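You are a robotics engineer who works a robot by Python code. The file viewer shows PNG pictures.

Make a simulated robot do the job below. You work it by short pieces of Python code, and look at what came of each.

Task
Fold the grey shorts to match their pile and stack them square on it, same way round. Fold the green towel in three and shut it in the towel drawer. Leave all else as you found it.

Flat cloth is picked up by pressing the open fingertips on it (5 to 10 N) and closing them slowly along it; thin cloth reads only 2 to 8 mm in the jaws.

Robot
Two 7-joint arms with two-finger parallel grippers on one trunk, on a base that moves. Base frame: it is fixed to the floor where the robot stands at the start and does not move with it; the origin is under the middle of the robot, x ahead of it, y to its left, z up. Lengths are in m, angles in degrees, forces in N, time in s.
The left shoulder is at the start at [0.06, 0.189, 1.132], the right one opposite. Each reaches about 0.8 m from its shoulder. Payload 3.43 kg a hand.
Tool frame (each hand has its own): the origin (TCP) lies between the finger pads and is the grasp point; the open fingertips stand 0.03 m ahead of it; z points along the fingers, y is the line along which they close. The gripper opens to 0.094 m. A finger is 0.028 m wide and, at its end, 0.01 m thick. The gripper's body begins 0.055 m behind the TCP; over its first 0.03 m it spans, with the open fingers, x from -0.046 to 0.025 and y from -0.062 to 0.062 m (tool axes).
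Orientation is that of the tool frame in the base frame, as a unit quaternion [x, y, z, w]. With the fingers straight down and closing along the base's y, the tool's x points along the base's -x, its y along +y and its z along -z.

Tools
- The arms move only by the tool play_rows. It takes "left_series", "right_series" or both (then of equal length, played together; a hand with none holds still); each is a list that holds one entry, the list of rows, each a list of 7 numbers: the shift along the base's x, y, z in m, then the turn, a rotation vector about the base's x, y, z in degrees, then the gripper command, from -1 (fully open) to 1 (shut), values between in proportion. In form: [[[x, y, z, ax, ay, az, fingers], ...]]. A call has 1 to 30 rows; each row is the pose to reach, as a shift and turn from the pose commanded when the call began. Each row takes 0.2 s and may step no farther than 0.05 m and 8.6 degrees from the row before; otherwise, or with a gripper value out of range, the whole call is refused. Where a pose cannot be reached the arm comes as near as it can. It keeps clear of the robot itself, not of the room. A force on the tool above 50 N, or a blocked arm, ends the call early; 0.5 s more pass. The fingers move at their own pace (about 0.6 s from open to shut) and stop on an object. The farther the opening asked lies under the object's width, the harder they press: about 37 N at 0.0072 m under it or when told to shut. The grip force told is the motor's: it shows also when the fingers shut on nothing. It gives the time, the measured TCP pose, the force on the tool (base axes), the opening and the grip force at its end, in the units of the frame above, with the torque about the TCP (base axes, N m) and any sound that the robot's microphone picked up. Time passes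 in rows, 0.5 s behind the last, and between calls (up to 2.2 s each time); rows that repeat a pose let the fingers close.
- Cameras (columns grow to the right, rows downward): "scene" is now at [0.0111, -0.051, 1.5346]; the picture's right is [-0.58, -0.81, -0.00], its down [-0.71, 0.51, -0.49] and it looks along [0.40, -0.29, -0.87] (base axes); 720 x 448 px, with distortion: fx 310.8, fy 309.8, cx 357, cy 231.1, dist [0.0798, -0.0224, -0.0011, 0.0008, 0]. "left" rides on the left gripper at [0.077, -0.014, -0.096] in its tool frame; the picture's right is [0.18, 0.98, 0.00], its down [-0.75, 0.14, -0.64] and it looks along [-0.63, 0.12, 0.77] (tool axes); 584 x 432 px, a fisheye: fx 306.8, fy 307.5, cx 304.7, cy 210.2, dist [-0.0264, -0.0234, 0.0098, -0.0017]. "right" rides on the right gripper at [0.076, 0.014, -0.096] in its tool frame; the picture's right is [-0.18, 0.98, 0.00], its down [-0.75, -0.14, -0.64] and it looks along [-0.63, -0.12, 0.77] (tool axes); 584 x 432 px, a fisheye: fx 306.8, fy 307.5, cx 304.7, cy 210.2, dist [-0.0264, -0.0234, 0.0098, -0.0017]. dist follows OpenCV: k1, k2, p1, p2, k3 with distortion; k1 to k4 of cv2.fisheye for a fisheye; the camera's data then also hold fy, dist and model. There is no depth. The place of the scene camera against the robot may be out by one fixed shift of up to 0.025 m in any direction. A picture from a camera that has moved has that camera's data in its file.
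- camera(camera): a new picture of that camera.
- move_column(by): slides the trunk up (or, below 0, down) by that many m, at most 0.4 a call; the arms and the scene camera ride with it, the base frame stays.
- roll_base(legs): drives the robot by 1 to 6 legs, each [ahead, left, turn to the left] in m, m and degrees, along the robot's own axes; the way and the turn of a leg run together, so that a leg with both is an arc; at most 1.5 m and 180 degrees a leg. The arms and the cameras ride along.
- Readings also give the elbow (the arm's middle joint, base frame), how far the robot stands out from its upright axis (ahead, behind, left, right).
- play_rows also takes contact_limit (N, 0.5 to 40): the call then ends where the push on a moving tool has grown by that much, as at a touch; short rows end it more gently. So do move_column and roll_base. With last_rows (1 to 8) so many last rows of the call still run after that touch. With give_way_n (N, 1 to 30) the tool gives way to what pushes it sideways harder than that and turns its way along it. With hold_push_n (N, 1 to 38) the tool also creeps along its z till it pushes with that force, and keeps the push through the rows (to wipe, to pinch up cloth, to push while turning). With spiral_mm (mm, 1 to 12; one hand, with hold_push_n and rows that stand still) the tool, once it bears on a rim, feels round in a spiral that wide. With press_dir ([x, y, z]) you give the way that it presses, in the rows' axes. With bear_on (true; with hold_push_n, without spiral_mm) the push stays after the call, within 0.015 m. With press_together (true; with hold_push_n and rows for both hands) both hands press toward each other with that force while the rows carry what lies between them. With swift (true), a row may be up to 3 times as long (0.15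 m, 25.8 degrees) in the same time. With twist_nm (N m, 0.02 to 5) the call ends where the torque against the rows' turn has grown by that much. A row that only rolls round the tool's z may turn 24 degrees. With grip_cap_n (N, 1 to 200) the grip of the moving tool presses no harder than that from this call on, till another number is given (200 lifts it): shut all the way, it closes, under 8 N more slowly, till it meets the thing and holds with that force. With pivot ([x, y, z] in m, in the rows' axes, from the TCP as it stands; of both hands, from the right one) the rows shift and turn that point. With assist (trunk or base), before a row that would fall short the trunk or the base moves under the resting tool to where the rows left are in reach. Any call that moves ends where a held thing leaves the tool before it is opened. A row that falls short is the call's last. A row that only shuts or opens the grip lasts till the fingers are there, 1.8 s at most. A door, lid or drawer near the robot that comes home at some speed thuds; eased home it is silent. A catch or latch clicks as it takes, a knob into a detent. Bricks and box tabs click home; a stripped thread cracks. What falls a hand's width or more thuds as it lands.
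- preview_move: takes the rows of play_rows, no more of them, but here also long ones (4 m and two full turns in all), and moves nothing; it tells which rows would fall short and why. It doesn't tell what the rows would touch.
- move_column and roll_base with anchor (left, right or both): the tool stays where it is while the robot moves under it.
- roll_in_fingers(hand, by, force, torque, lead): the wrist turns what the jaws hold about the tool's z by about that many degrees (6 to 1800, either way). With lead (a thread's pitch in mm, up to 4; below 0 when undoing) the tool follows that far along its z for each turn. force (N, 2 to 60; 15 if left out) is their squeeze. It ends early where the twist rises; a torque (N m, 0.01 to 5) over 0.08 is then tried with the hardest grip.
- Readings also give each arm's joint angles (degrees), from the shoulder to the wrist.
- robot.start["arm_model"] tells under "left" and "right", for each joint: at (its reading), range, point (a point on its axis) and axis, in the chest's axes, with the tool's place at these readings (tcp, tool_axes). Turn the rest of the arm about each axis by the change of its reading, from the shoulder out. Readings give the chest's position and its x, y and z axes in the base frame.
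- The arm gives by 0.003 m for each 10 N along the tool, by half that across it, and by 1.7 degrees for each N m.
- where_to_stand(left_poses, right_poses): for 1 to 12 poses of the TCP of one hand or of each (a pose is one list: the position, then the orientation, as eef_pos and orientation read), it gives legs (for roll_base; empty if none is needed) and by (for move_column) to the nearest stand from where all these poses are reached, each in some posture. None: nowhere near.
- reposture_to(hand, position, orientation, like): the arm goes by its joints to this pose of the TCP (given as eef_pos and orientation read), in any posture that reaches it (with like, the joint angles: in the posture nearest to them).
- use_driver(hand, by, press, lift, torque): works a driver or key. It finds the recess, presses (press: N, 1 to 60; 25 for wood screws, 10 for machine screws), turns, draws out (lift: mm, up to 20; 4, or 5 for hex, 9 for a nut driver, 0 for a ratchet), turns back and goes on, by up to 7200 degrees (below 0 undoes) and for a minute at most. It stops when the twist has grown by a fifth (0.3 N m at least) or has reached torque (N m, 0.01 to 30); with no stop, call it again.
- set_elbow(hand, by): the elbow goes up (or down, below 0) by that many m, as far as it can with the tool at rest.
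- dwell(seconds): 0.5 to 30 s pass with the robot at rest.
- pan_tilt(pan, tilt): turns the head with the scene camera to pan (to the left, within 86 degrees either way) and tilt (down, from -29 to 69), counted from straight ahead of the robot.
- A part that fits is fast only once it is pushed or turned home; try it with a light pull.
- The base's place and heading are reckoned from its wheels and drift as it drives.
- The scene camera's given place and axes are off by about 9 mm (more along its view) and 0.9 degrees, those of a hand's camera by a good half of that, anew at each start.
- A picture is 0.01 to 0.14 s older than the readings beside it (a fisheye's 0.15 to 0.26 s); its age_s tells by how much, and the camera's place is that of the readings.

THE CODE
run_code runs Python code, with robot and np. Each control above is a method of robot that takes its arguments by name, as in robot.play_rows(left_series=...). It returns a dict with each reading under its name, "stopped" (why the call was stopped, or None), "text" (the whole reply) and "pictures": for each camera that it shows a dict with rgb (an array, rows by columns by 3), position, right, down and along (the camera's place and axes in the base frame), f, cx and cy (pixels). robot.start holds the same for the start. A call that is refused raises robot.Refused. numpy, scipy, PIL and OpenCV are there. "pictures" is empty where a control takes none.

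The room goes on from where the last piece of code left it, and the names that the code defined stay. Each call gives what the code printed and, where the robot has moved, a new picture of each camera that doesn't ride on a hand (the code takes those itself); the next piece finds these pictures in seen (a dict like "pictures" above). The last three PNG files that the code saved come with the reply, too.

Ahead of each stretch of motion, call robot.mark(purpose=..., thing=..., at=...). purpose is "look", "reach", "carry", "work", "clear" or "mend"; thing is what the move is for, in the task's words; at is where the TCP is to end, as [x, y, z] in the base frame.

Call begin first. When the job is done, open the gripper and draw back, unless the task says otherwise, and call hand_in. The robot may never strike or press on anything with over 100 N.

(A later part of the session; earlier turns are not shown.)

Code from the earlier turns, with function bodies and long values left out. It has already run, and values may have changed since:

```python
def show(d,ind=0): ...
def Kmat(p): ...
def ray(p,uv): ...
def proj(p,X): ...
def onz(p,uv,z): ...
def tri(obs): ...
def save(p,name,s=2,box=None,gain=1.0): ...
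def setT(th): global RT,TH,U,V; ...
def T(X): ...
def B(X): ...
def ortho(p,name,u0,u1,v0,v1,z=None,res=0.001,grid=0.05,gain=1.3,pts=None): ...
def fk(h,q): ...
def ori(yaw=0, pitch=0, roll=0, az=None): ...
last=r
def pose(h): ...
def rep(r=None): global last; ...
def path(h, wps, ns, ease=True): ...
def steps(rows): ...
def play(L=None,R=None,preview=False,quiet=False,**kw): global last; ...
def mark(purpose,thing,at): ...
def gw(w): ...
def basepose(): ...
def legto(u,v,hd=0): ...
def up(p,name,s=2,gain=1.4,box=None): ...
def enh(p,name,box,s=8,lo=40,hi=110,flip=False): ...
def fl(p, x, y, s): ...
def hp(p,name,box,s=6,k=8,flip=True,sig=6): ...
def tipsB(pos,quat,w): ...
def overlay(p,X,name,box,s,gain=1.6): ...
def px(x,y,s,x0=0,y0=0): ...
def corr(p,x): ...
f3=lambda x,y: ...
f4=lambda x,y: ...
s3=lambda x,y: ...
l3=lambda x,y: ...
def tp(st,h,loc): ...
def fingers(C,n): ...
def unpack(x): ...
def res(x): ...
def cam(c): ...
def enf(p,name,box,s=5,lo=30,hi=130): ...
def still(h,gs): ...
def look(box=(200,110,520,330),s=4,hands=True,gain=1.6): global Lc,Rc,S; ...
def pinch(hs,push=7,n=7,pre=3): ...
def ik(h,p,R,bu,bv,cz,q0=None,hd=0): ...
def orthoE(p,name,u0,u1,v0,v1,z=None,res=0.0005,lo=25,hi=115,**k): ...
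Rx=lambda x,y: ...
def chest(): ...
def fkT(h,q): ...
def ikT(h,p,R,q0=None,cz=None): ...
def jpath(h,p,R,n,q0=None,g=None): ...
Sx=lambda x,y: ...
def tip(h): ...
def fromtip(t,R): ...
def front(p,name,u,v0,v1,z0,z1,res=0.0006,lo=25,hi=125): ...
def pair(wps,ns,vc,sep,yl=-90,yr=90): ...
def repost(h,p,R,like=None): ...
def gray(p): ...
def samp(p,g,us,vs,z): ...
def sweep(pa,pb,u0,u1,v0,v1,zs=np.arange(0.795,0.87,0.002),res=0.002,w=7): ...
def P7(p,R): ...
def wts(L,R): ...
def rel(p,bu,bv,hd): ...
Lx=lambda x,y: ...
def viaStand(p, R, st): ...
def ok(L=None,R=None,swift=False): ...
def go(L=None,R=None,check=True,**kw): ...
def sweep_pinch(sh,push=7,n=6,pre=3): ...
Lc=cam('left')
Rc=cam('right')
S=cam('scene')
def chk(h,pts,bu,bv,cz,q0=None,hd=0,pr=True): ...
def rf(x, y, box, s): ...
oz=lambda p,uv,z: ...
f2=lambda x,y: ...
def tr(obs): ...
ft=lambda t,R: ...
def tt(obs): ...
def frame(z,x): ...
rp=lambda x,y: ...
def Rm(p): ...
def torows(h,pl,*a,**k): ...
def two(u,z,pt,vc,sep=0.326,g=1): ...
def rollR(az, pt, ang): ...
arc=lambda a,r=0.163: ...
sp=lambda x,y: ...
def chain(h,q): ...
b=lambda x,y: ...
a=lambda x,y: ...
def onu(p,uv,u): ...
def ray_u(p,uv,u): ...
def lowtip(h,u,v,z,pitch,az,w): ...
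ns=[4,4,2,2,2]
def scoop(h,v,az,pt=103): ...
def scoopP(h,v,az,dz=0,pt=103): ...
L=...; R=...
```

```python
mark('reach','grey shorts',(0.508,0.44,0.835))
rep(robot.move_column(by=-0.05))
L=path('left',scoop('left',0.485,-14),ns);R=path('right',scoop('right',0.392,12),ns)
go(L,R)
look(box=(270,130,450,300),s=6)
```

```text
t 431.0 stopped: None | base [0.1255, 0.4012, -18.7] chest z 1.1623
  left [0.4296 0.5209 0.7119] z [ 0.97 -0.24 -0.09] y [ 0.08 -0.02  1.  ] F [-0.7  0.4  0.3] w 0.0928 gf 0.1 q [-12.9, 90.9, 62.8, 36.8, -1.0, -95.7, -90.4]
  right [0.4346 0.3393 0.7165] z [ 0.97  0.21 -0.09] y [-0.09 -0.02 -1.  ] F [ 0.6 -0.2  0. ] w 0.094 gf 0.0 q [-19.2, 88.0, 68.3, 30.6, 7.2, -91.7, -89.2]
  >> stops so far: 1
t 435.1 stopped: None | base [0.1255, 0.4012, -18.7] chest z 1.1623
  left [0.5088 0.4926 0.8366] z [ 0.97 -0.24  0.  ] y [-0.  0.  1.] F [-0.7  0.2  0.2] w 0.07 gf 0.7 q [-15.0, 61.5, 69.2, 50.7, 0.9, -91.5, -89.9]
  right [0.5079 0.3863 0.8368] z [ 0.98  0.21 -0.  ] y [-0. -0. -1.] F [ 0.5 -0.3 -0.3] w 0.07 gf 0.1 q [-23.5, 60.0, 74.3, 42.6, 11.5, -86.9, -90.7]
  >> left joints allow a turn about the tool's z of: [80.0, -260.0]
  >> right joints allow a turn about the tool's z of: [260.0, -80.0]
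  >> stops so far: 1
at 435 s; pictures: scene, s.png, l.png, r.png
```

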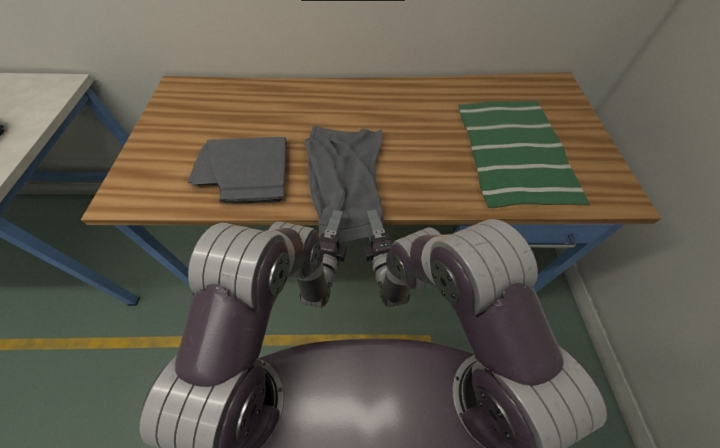

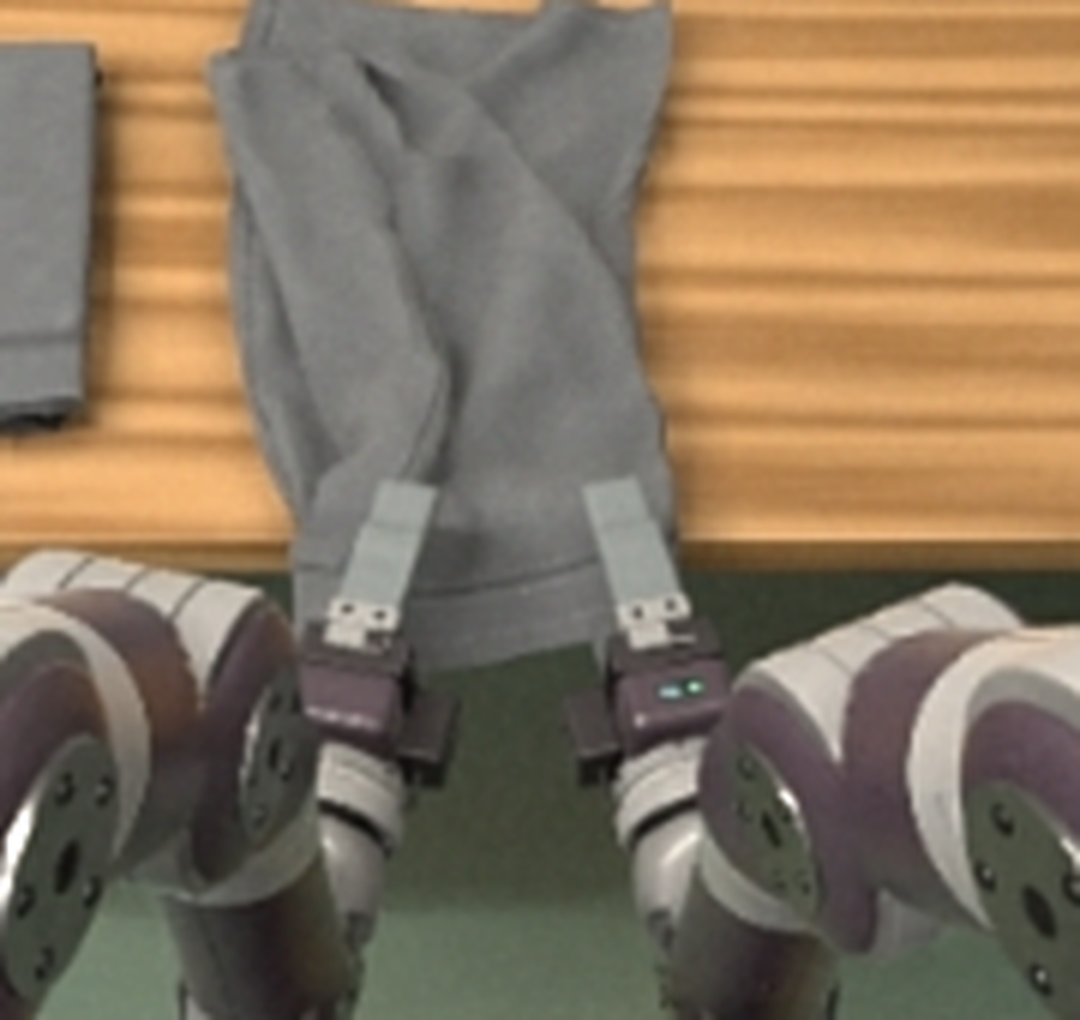

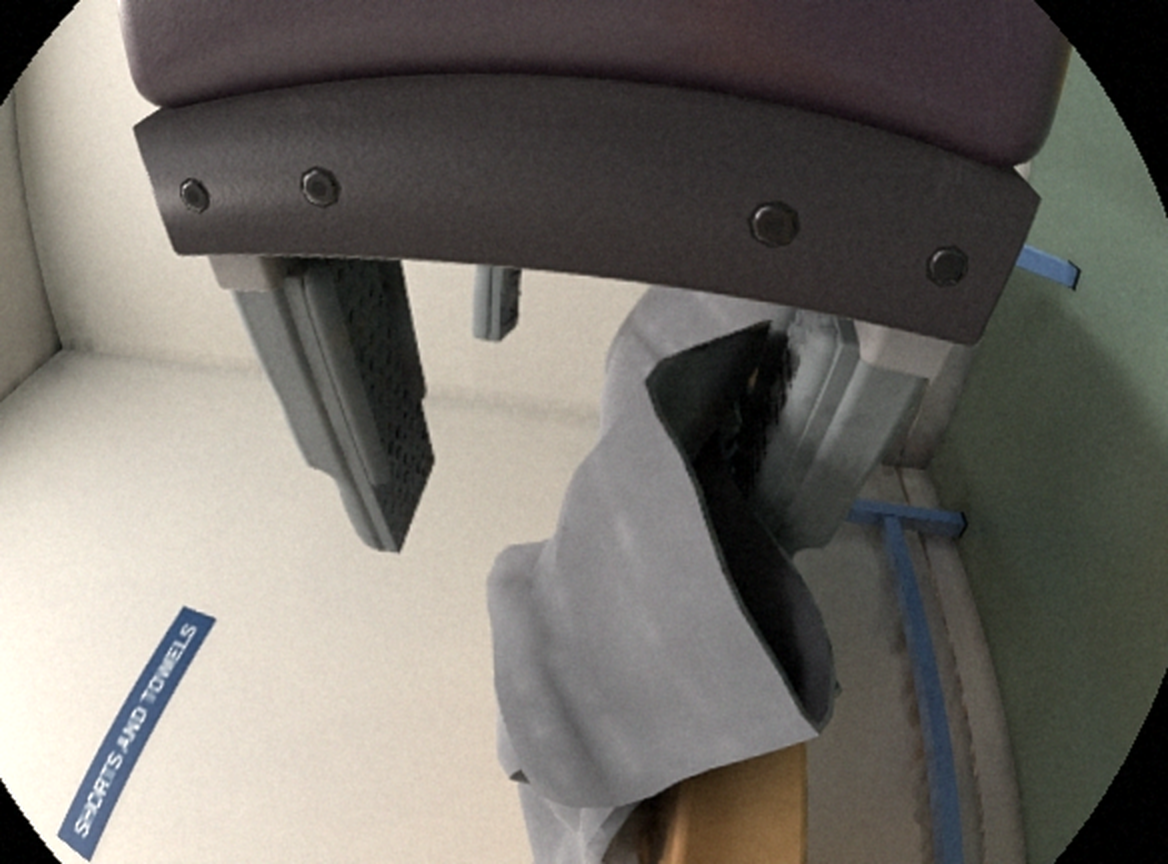

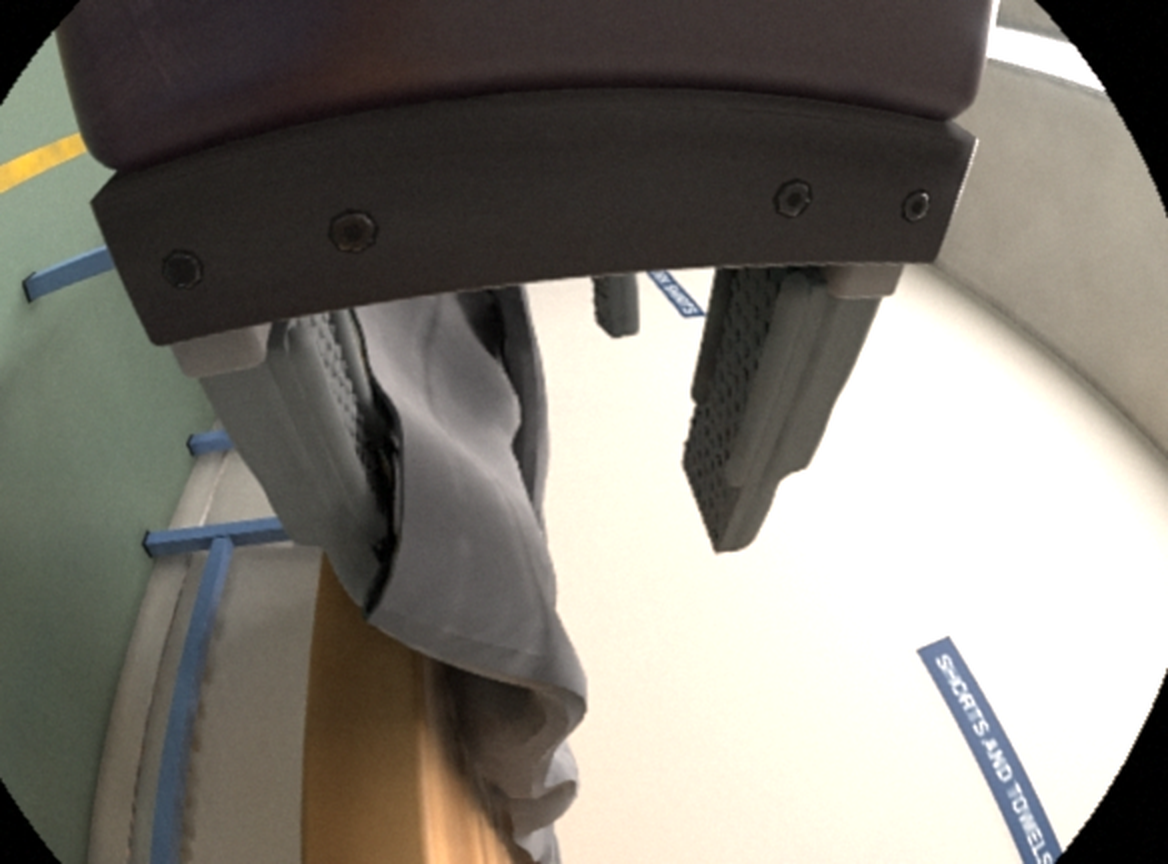

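```python
enh(Lc,'el.png',(130,10,360,300),4,5,110,flip=True)
enh(Rc,'er.png',(270,20,470,300),4,5,120,flip=True)
enh(S,'e.png',(305,190,400,255),11,40,130)
def toolpts(h,pic,pts):
    p,R=pose(h);return [tuple(np.round(proj(pic,B((p+R.apply(x))[None]))[0],1)) for x in pts]
for h,pic,s in (('left',Lc,-1),('right',Rc,1)):
    for z in (0.03,0.0,-0.03):
        uv=toolpts(h,pic,[(x,s*0.035,z) for x in (0.014,0,-0.014)])
        print(h,z,[(round((583-a)*2),round((431-b)*2)) for a,b in uv])
```

```text
left 0.03 [(708, 614), (711, 559), (714, 510)]
left 0.0 [(743, 545), (744, 483), (743, 428)]
left -0.03 [(794, 436), (787, 369), (780, 314)]
right 0.03 [(413, 609), (409, 556), (407, 507)]
right 0.0 [(381, 542), (380, 481), (380, 428)]
right -0.03 [(335, 435), (340, 370), (346, 317)]
at 435 s; pictures: el.png, er.png, e.png
```

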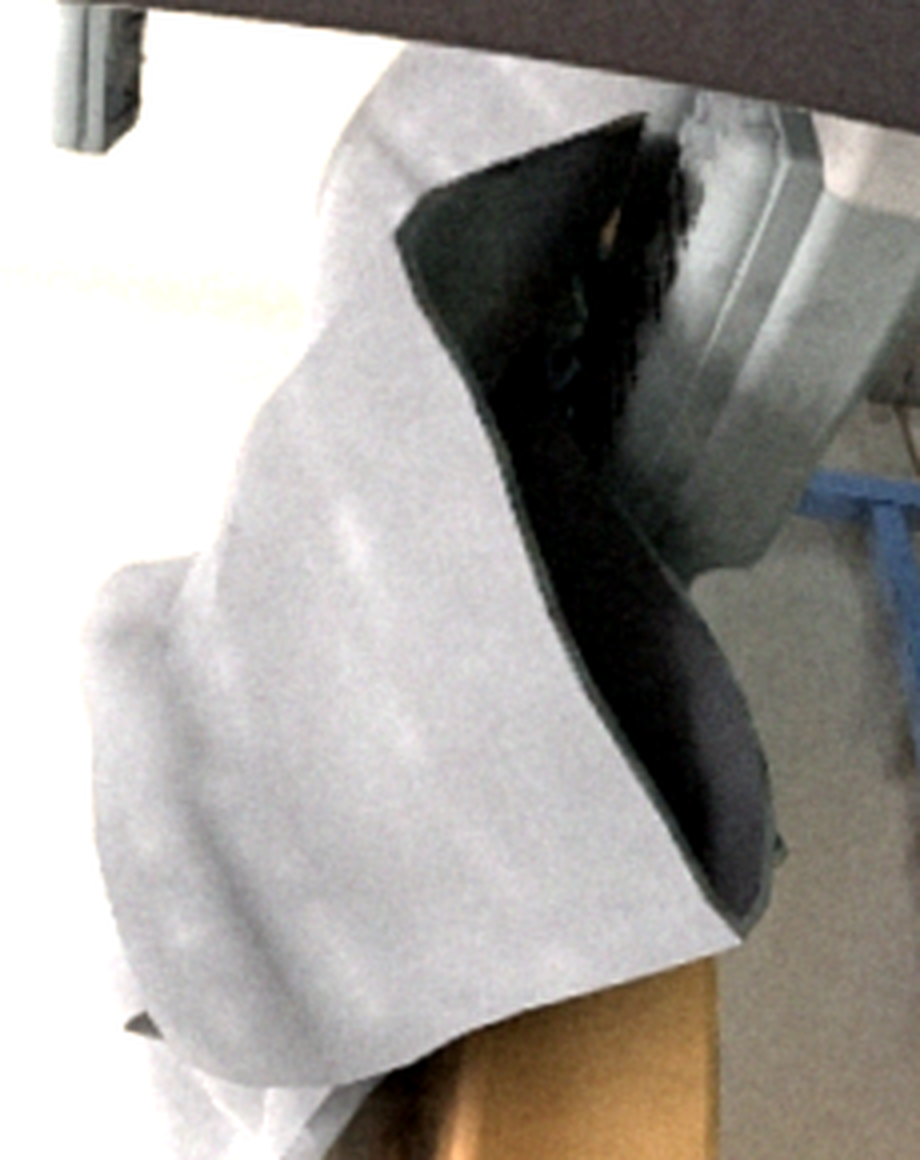

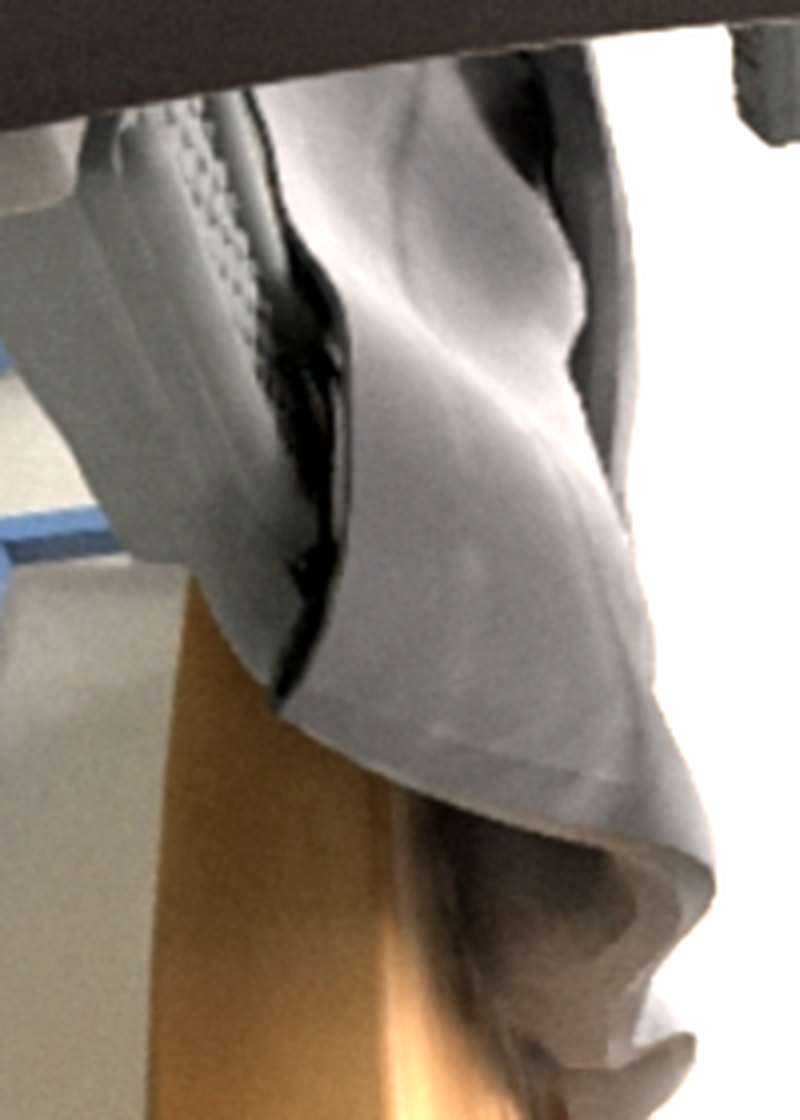

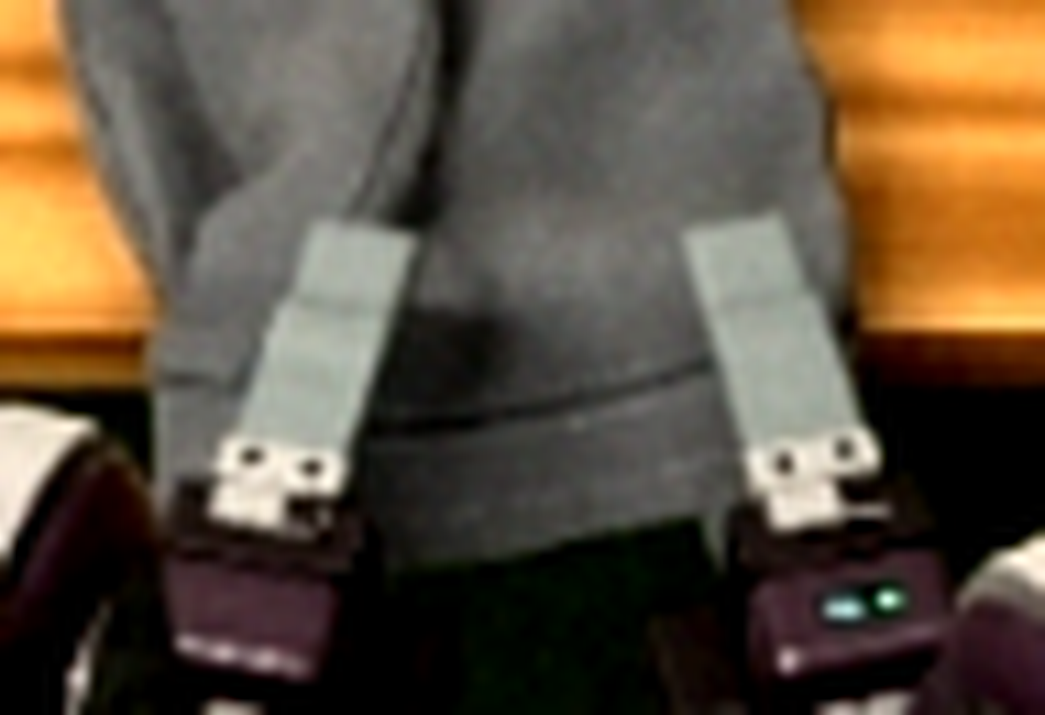

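```python
for n,uv in (('lower corner',f2(838,688)),('upper curl',f2(818,733)),('tip',f2(645,382)),('kink',f2(768,322))):
    print(n,[ray_u(Lc,uv,u).tolist() for u in (0.48,0.50,0.52,0.54)])
for X in ((0.545,0.543,0.75),(0.557,0.55,0.803)):
    a_,b_=proj(Lc,B(np.array([X])))[0];print(X,round((583-a_)*2),round((431-b_)*2))
for n,uv in (('fold corner',f2(368,618)),('edge',f2(398,440))):
    print(n,[ray_u(Rc,uv,u).tolist() for u in (0.48,0.50,0.52,0.54)])
enh(Lc,'el.png',(150,40,250,280),5,0,45,flip=True)
enh(Rc,'er.png',(360,100,430,270),7,0,60,flip=True)
```

```text
lower corner [[0.48, 0.556, 0.803], [0.5, 0.543, 0.793], [0.52, 0.53, 0.783], [0.54, 0.516, 0.773]]
upper curl [[0.48, 0.561, 0.805], [0.5, 0.55, 0.796], [0.52, 0.539, 0.787], [0.54, 0.528, 0.778]]
tip [[0.48, 0.51, 0.824], [0.5, 0.475, 0.823], [0.52, 0.44, 0.823], [0.54, 0.406, 0.822]]
kink [[0.48, 0.482, 0.803], [0.5, 0.434, 0.792], [0.52, 0.386, 0.782], [0.54, 0.338, 0.771]]
(0.545, 0.543, 0.75) 929 805
(0.557, 0.55, 0.803) 669 855
fold corner [[0.48, 0.332, 0.809], [0.5, 0.347, 0.803], [0.52, 0.363, 0.797], [0.54, 0.378, 0.791]]
edge [[0.48, 0.361, 0.812], [0.5, 0.388, 0.807], [0.52, 0.415, 0.802], [0.54, 0.442, 0.798]]
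at 435 s; pictures: el.png, er.png
```

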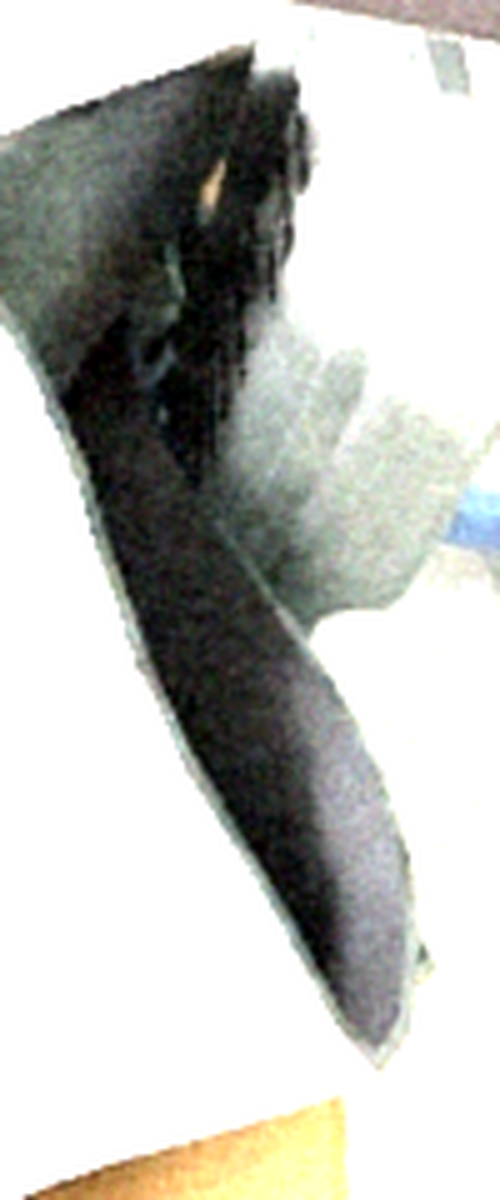

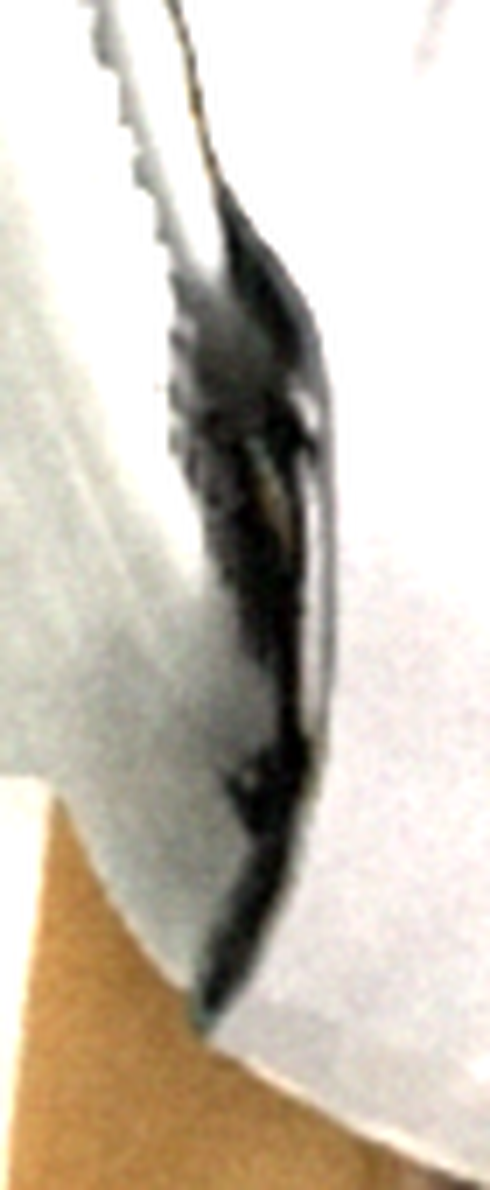

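```python
mark('reach','grey shorts',(0.512,0.525,0.812))
R=path('right',[lowtip('right',0.541,0.392,0.806,90,12,0.03),lowtip('right',0.542,0.392,0.81,90,12,0.0),lowtip('right',0.542,0.392,0.81,90,12,0.0)],[2,2,5])
L=path('left',[lowtip('left',0.540,0.485,0.804,90,-14,0.05),lowtip('left',0.542,0.492,0.806,90,-14,0.024),lowtip('left',0.543,0.518,0.808,90,-12,0.016)],[2,3,4])
go(L,R)
look(box=(270,130,450,300),s=6)
```

```text
t 437.4 stopped: None | base [0.1255, 0.4012, -18.7] chest z 1.1624
  left [0.5132 0.5237 0.8163] z [ 0.98 -0.21  0.  ] y [-0. -0.  1.] F [-0.9 -1.1  0.6] w 0.0145 gf 0.3 q [-9.6, 67.2, 67.3, 47.0, -2.8, -91.7, -90.3]
  right [0.5132 0.3862 0.8104] z [0.98 0.21 0.  ] y [ 0. -0. -1.] F [ 0.4  1.  -0.1] w 0.0065 gf 21.8 q [-23.0, 68.7, 69.8, 37.3, 11.0, -86.0, -90.9]
  >> left joints allow a turn about the tool's z of: [80.0, -260.0]
  >> right joints allow a turn about the tool's z of: [260.0, -80.0]
  >> stops so far: 1
at 438 s; pictures: scene, s.png, l.png, r.png
```

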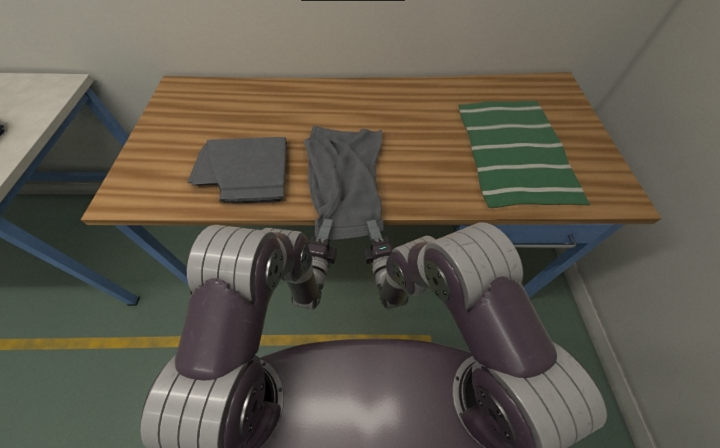

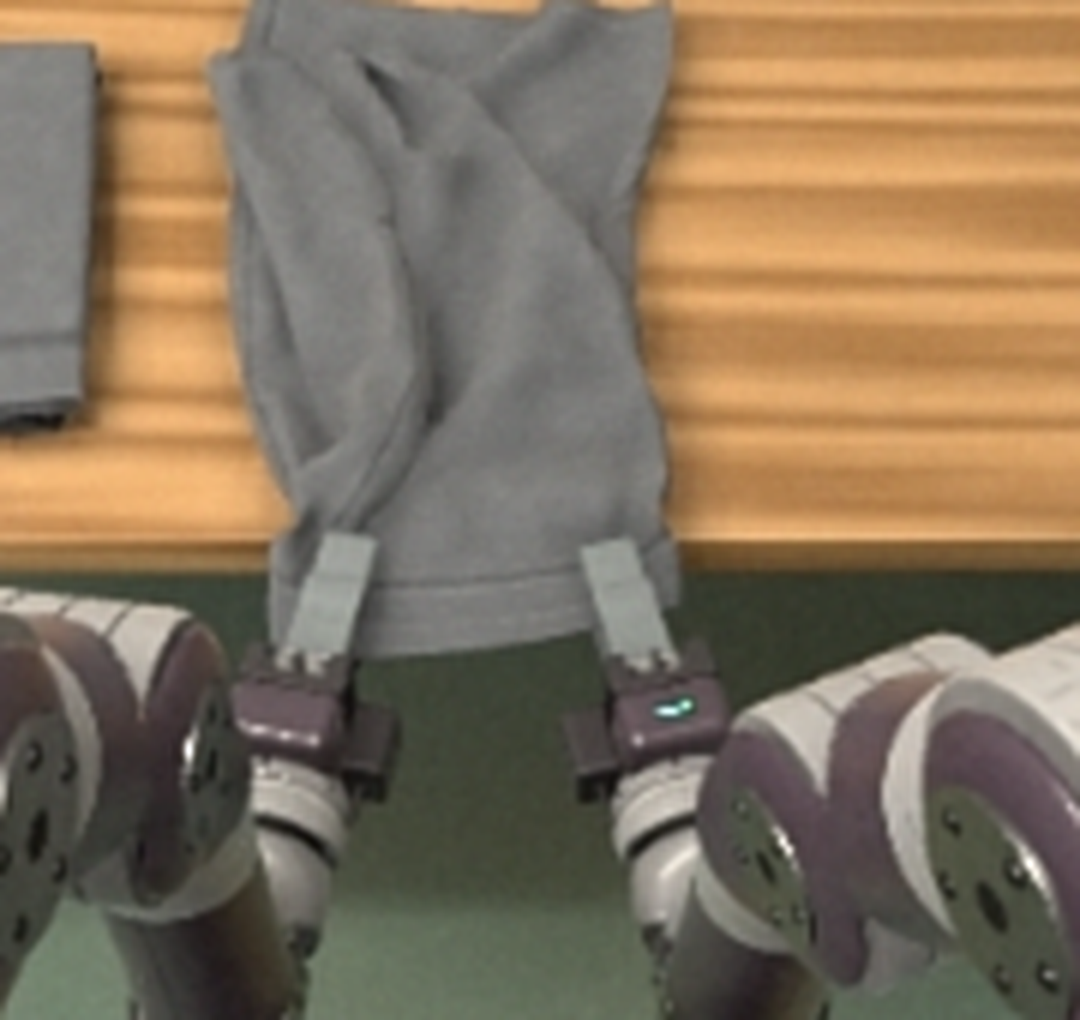

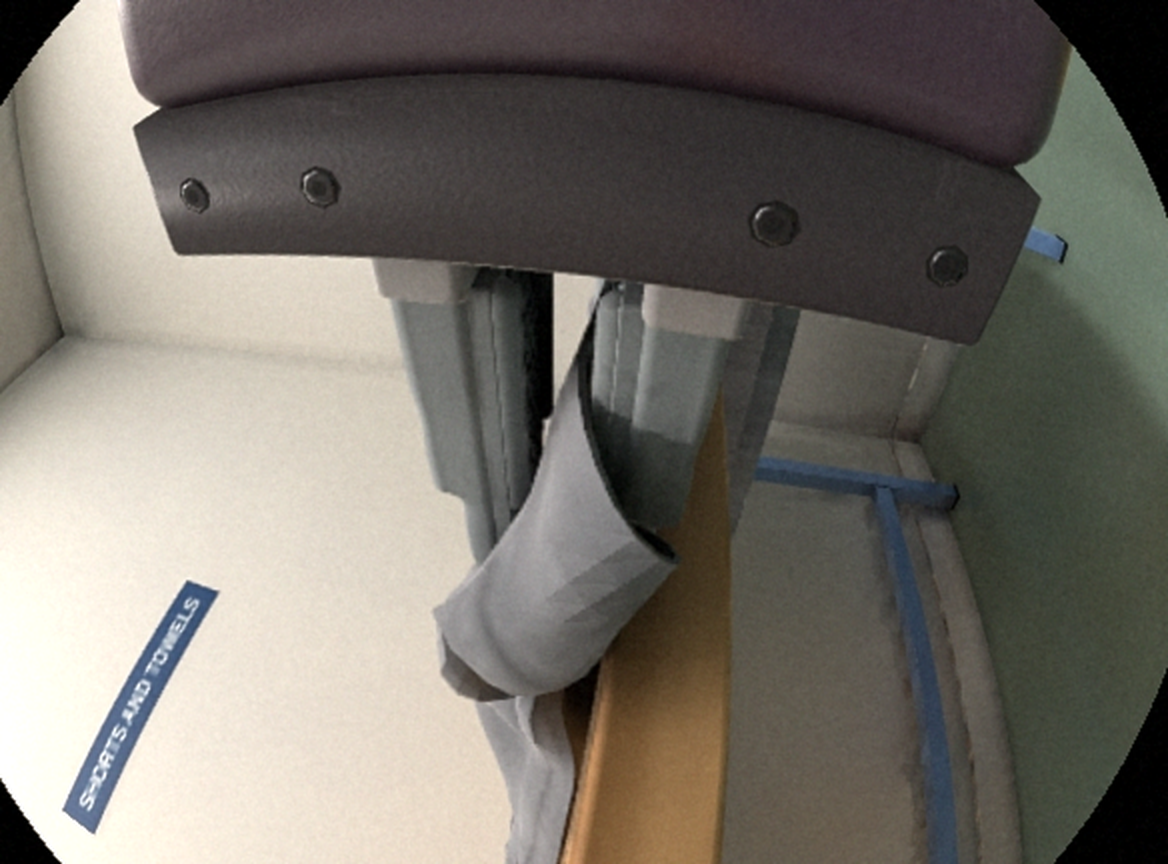

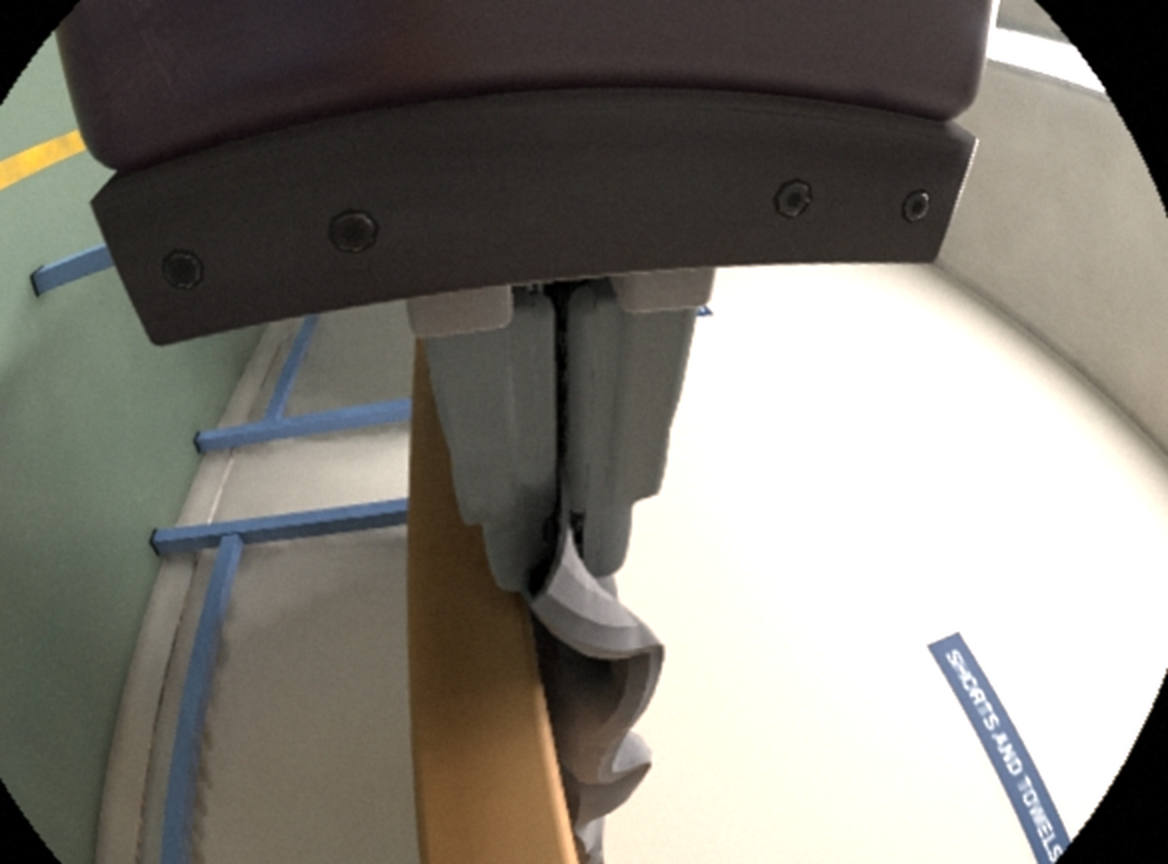

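```python
mark('work','grey shorts',(0.56,0.45,0.97))
pL,RL=pose('left');pR,RR=pose('right')
L=path('left',[((0.514,0.521,0.812),RL,1),((0.514,0.521,0.812),RL,1)],[2,2]);R=still('right',[1]*4)
go(L,R)
RL=ori(-90-12,88,az=-12);RR=ori(90+12,88,az=12)
L=path('left',[((0.525,0.521,0.88),None,1),((0.56,0.521,0.97),RL,1)],[3,4]);R=path('right',[((0.525,0.386,0.88),None,1),((0.56,0.386,0.97),RR,1)],[3,4])
go(L,R)
look(box=(270,100,450,270),s=6)
```

```text
t 438.5 stopped: None | base [0.1255, 0.4012, -18.7] chest z 1.1624
  left [0.5141 0.5214 0.8118] z [ 0.98 -0.21 -0.  ] y [ 0. -0.  1.] F [-1.1 -0.1  0.7] w 0.0083 gf 12.6 q [-10.0, 68.5, 66.5, 46.1, -2.3, -91.3, -90.3]
  right [0.5132 0.3856 0.8102] z [0.98 0.21 0.  ] y [ 0. -0. -1.] F [ 0.3 -0.3  0. ] w 0.0065 gf 20.7 q [-22.9, 68.6, 69.9, 37.3, 11.0, -86.0, -90.9]
  >> left joints allow a turn about the tool's z of: [80.0, -260.0]
  >> right joints allow a turn about the tool's z of: [260.0, -80.0]
  >> stops so far: 1
t 440.3 stopped: None | base [0.1255, 0.4012, -18.7] chest z 1.163
  left [0.5602 0.5209 0.9698] z [ 0.98 -0.2  -0.04] y [ 0.04 -0.    1.  ] F [-0.4  0.4 -0.5] w 0.0083 gf 12.8 q [-8.9, 29.7, 70.4, 69.9, -3.0, -78.0, -89.3]
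  right [0.5592 0.3858 0.9701] z [ 0.98  0.21 -0.04] y [-0.04 -0.01 -1.  ] F [ 1.  -0.1 -0.8] w 0.0065 gf 20.8 q [-19.8, 27.0, 78.5, 58.5, 8.1, -72.0, -92.2]
  >> left joints allow a turn about the tool's z of: [80.0, -260.0]
  >> right joints allow a turn about the tool's z of: [260.0, -80.0]
  >> stops so far: 1
at 440 s; pictures: scene, s.png, l.png, r.png
```

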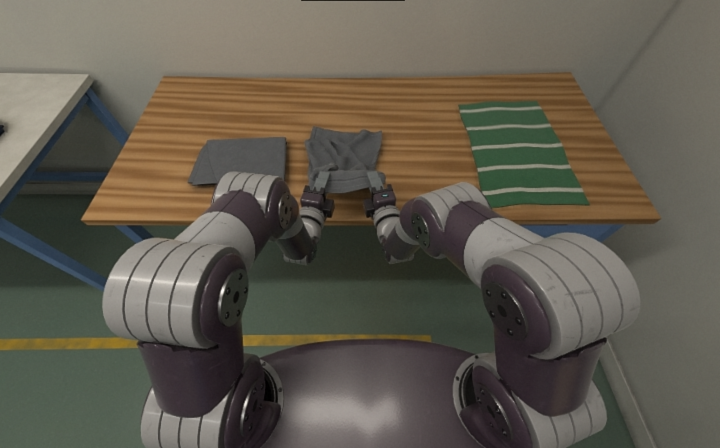

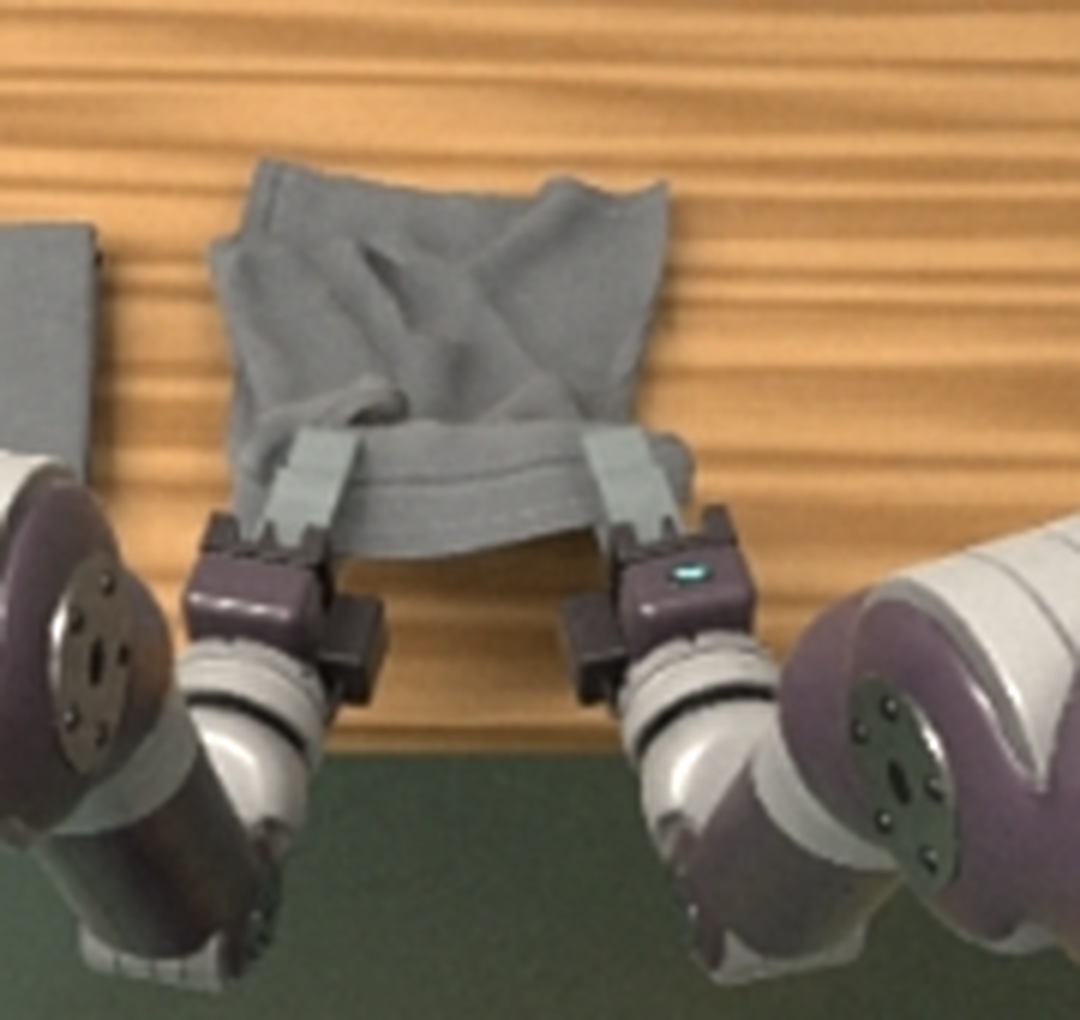

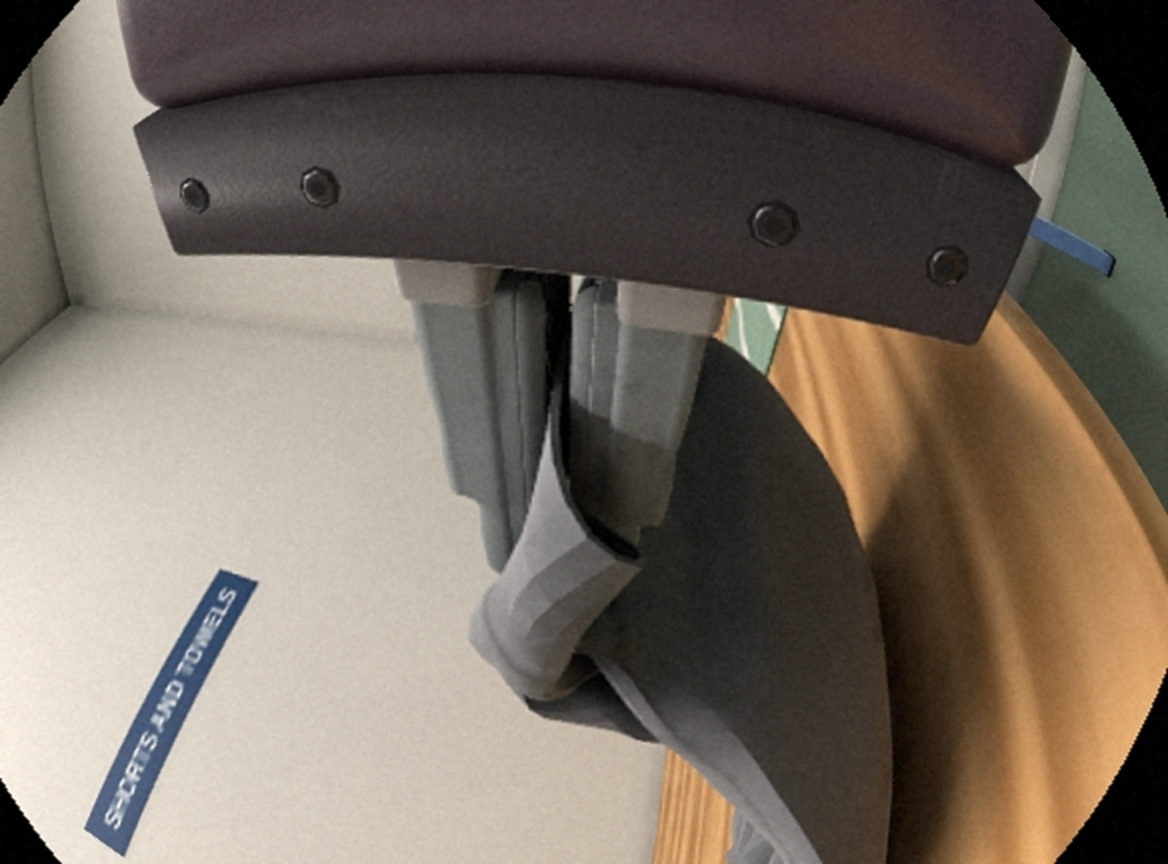

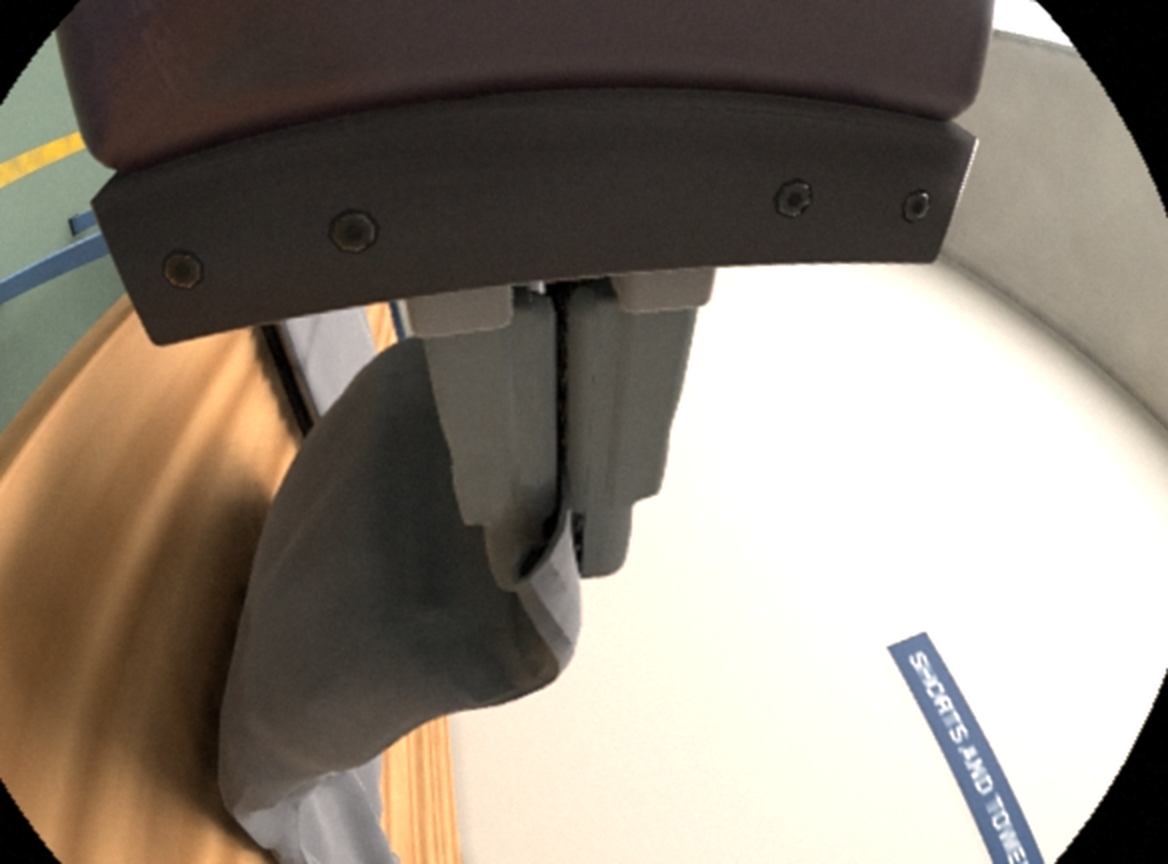

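```python
def both(u,z,pitch,vl,vr,al=-12,ar=12,du=0):
    RL=ori(-90+al,pitch,az=al);RR=ori(90+ar,pitch,az=ar)
    return (ft((u+du,vl,z),RL),RL,1),(ft((u,vr,z),RR),RR,1)
pL,RL=pose('left');pR,RR=pose('right');print(pL+RL.apply([0,0,0.03]),pR+RR.apply([0,0,0.03]))
for cz in (1.25,1.30):
  for bu in (0.13,):
    print('cz',cz,'bu',bu)
    ql=qr=None
    for u,z,pt in ((0.72,1.32,80),(0.70,1.27,80),(0.80,1.17,75),(0.91,1.07,70),(0.82,1.02,70),(0.72,0.93,70),(0.68,0.85,68)):
        l,r=both(u,z,pt,0.83,0.707)
        ql,el=ik('left',l[0],l[1],bu,0.77,cz,q0=ql);qr,er=ik('right',r[0],r[1],bu,0.77,cz,q0=qr)
        cl=chain('left',ql);cr=chain('right',qr)
        print((u,z,pt),ql.round().astype(int),round(el,1),cl[3].round(2),'|',qr.round().astype(int),round(er,1),cr[3].round(2))
```

```text
[0.5896 0.5148 0.9687] [0.5885 0.3921 0.969 ]
cz 1.25 bu 0.13
(0.72, 1.32, 80) [-15  -9  43  99   6 -33 -94] 0.0 [0.15 0.17 0.27] | [-14 -15  53  91   4 -30 -93] 0.0 [ 0.14 -0.17  0.26]
(0.7, 1.27, 80) [-16  -8  49 103   6 -43 -94] 0.0 [0.16 0.16 0.26] | [-15 -15  59  96   5 -40 -93] 0.0 [ 0.15 -0.16  0.24]
(0.8, 1.17, 75) [-12  21  45  80   0 -40 -90] 0.0 [0.27 0.15 0.18] | [-11  16  54  73  -1 -38 -89] 0.0 [ 0.26 -0.15  0.17]
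(0.91, 1.07, 70) [ -9  58  27  50  -6 -25 -86] 0.0 [0.35 0.14 0.07] | [ -9  56  33  45  -8 -23 -84] 0.0 [ 0.35 -0.14  0.06]
(0.82, 1.02, 70) [-11  47  41  66  -1 -44 -90] 0.0 [0.33 0.14 0.08] | [-11  44  48  60  -2 -43 -89] 0.0 [ 0.32 -0.14  0.07]
(0.72, 0.93, 70) [-15  51  53  71   3 -65 -90] 0.0 [0.32 0.12 0.03] | [-14  48  61  64   2 -63 -90] 0.0 [ 0.31 -0.13  0.02]
(0.68, 0.85, 68) [-17  65  54  63   5 -70 -90] 0.0 [ 0.31  0.11 -0.04] | [-16  62  61  56   4 -68 -90] 0.0 [ 0.3  -0.12 -0.04]
cz 1.3 bu 0.13
(0.72, 1.32, 80) [-15  -7  52  95   5 -40 -93] 0.0 [0.17 0.16 0.25] | [-14 -14  62  88   3 -37 -92] 0.0 [ 0.16 -0.16  0.23]
(0.7, 1.27, 80) [-16  -6  58  97   5 -50 -93] 0.0 [0.18 0.15 0.23] | [-15 -13  68  90   4 -46 -92] 0.0 [ 0.17 -0.16  0.22]
(0.8, 1.17, 75) [-12  26  51  73   0 -45 -90] 0.0 [0.28 0.14 0.15] | [-11  21  60  66  -1 -42 -89] 0.0 [ 0.27 -0.14  0.14]
(0.91, 1.07, 70) [ -9  65  28  43  -5 -26 -86] 0.0 [0.36 0.14 0.02] | [ -9  64  34  38  -7 -25 -85] 0.0 [ 0.35 -0.14  0.02]
(0.82, 1.02, 70) [-11  55  43  57  -1 -46 -90] 0.0 [0.34 0.13 0.03] | [-11  53  50  51  -2 -44 -89] 0.0 [ 0.33 -0.14  0.03]
(0.72, 0.93, 70) [-15  61  54  59   3 -65 -90] 0.0 [ 0.32  0.12 -0.02] | [-14  59  61  53   2 -63 -90] 0.0 [ 0.31 -0.13 -0.03]
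(0.68, 0.85, 68) [-17  77  52  51   5 -68 -90] 0.0 [ 0.3   0.12 -0.09] | [-16  75  58  45   4 -66 -90] 0.0 [ 0.29 -0.12 -0.09]
at 440 s; pictures: none, as the robot has not moved
```

```python
mark('carry','grey shorts',(0.56,0.453,1.34))
robot.move_column(by=0.135);rep(robot.dwell(seconds=0.5)) if False else None
```

```text
at 443 s; pictures: scene
```

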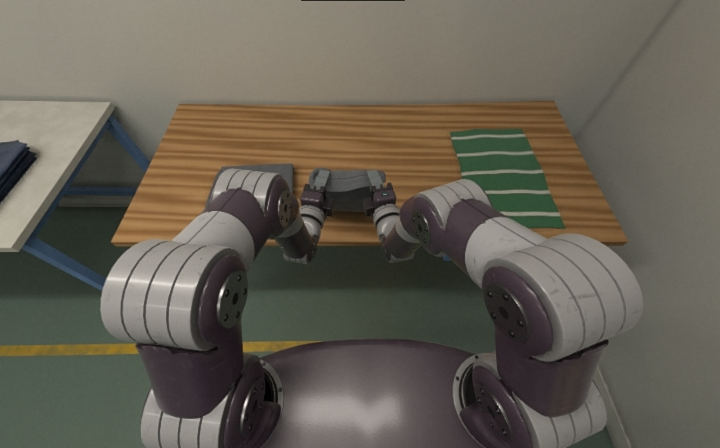

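```python
r=robot.camera(camera='scene'); print([k for k in r.keys()][:40])
if 'left_eef_pos' in r: rep(r)
```

```text
['stopped', 'text', 'taken', 'pictures']
at 445 s; pictures: none, as the robot has not moved
```

```python
L2=cam('left');R2=cam('right')
dl=np.array(L2['position'])-np.array(Lc['position']);dr=np.array(R2['position'])-np.array(Rc['position']);print(dl,dr)
last=dict(last);last['left_eef_pos']=list(np.array(last['left_eef_pos'])+dl);last['right_eef_pos']=list(np.array(last['right_eef_pos'])+dr)
print(pose('left')[0],pose('right')[0])
l1,r1=both(0.615,1.22,82,0.515,0.392);l2,r2=both(0.62,1.345,76,0.515,0.392)
go(path('left',[l1,l2],[4,5]),path('right',[r1,r2],[4,5]))
look(box=(230,20,490,260),s=4)
```

```text
[-0.0005 -0.0005  0.1345] [0.0001 0.0002 0.1347]
[0.5599 0.5203 1.1043] [0.5592 0.386  1.1048]
t 449.5 stopped: None | base [0.1254, 0.4012, -18.7] chest z 1.2917
  left [0.5911 0.5219 1.3528] z [ 0.95 -0.2  -0.24] y [ 0.23 -0.05  0.97] F [-0.6  0.2 -1.3] w 0.0083 gf 13.1 q [-8.0, -5.0, 45.5, 89.2, -9.0, -26.2, -83.0]
  right [0.5922 0.3865 1.3528] z [ 0.95  0.2  -0.24] y [-0.23 -0.05 -0.97] F [ 0.8 -0.2 -0.8] w 0.0065 gf 21.3 q [-18.0, -6.5, 53.4, 79.0, 15.3, -22.9, -102.5]
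  >> left joints allow a turn about the tool's z of: [90.0, -250.0]
  >> right joints allow a turn about the tool's z of: [280.0, -70.0]
  >> stops so far: 1
at 450 s; pictures: scene, s.png, l.png, r.png
```

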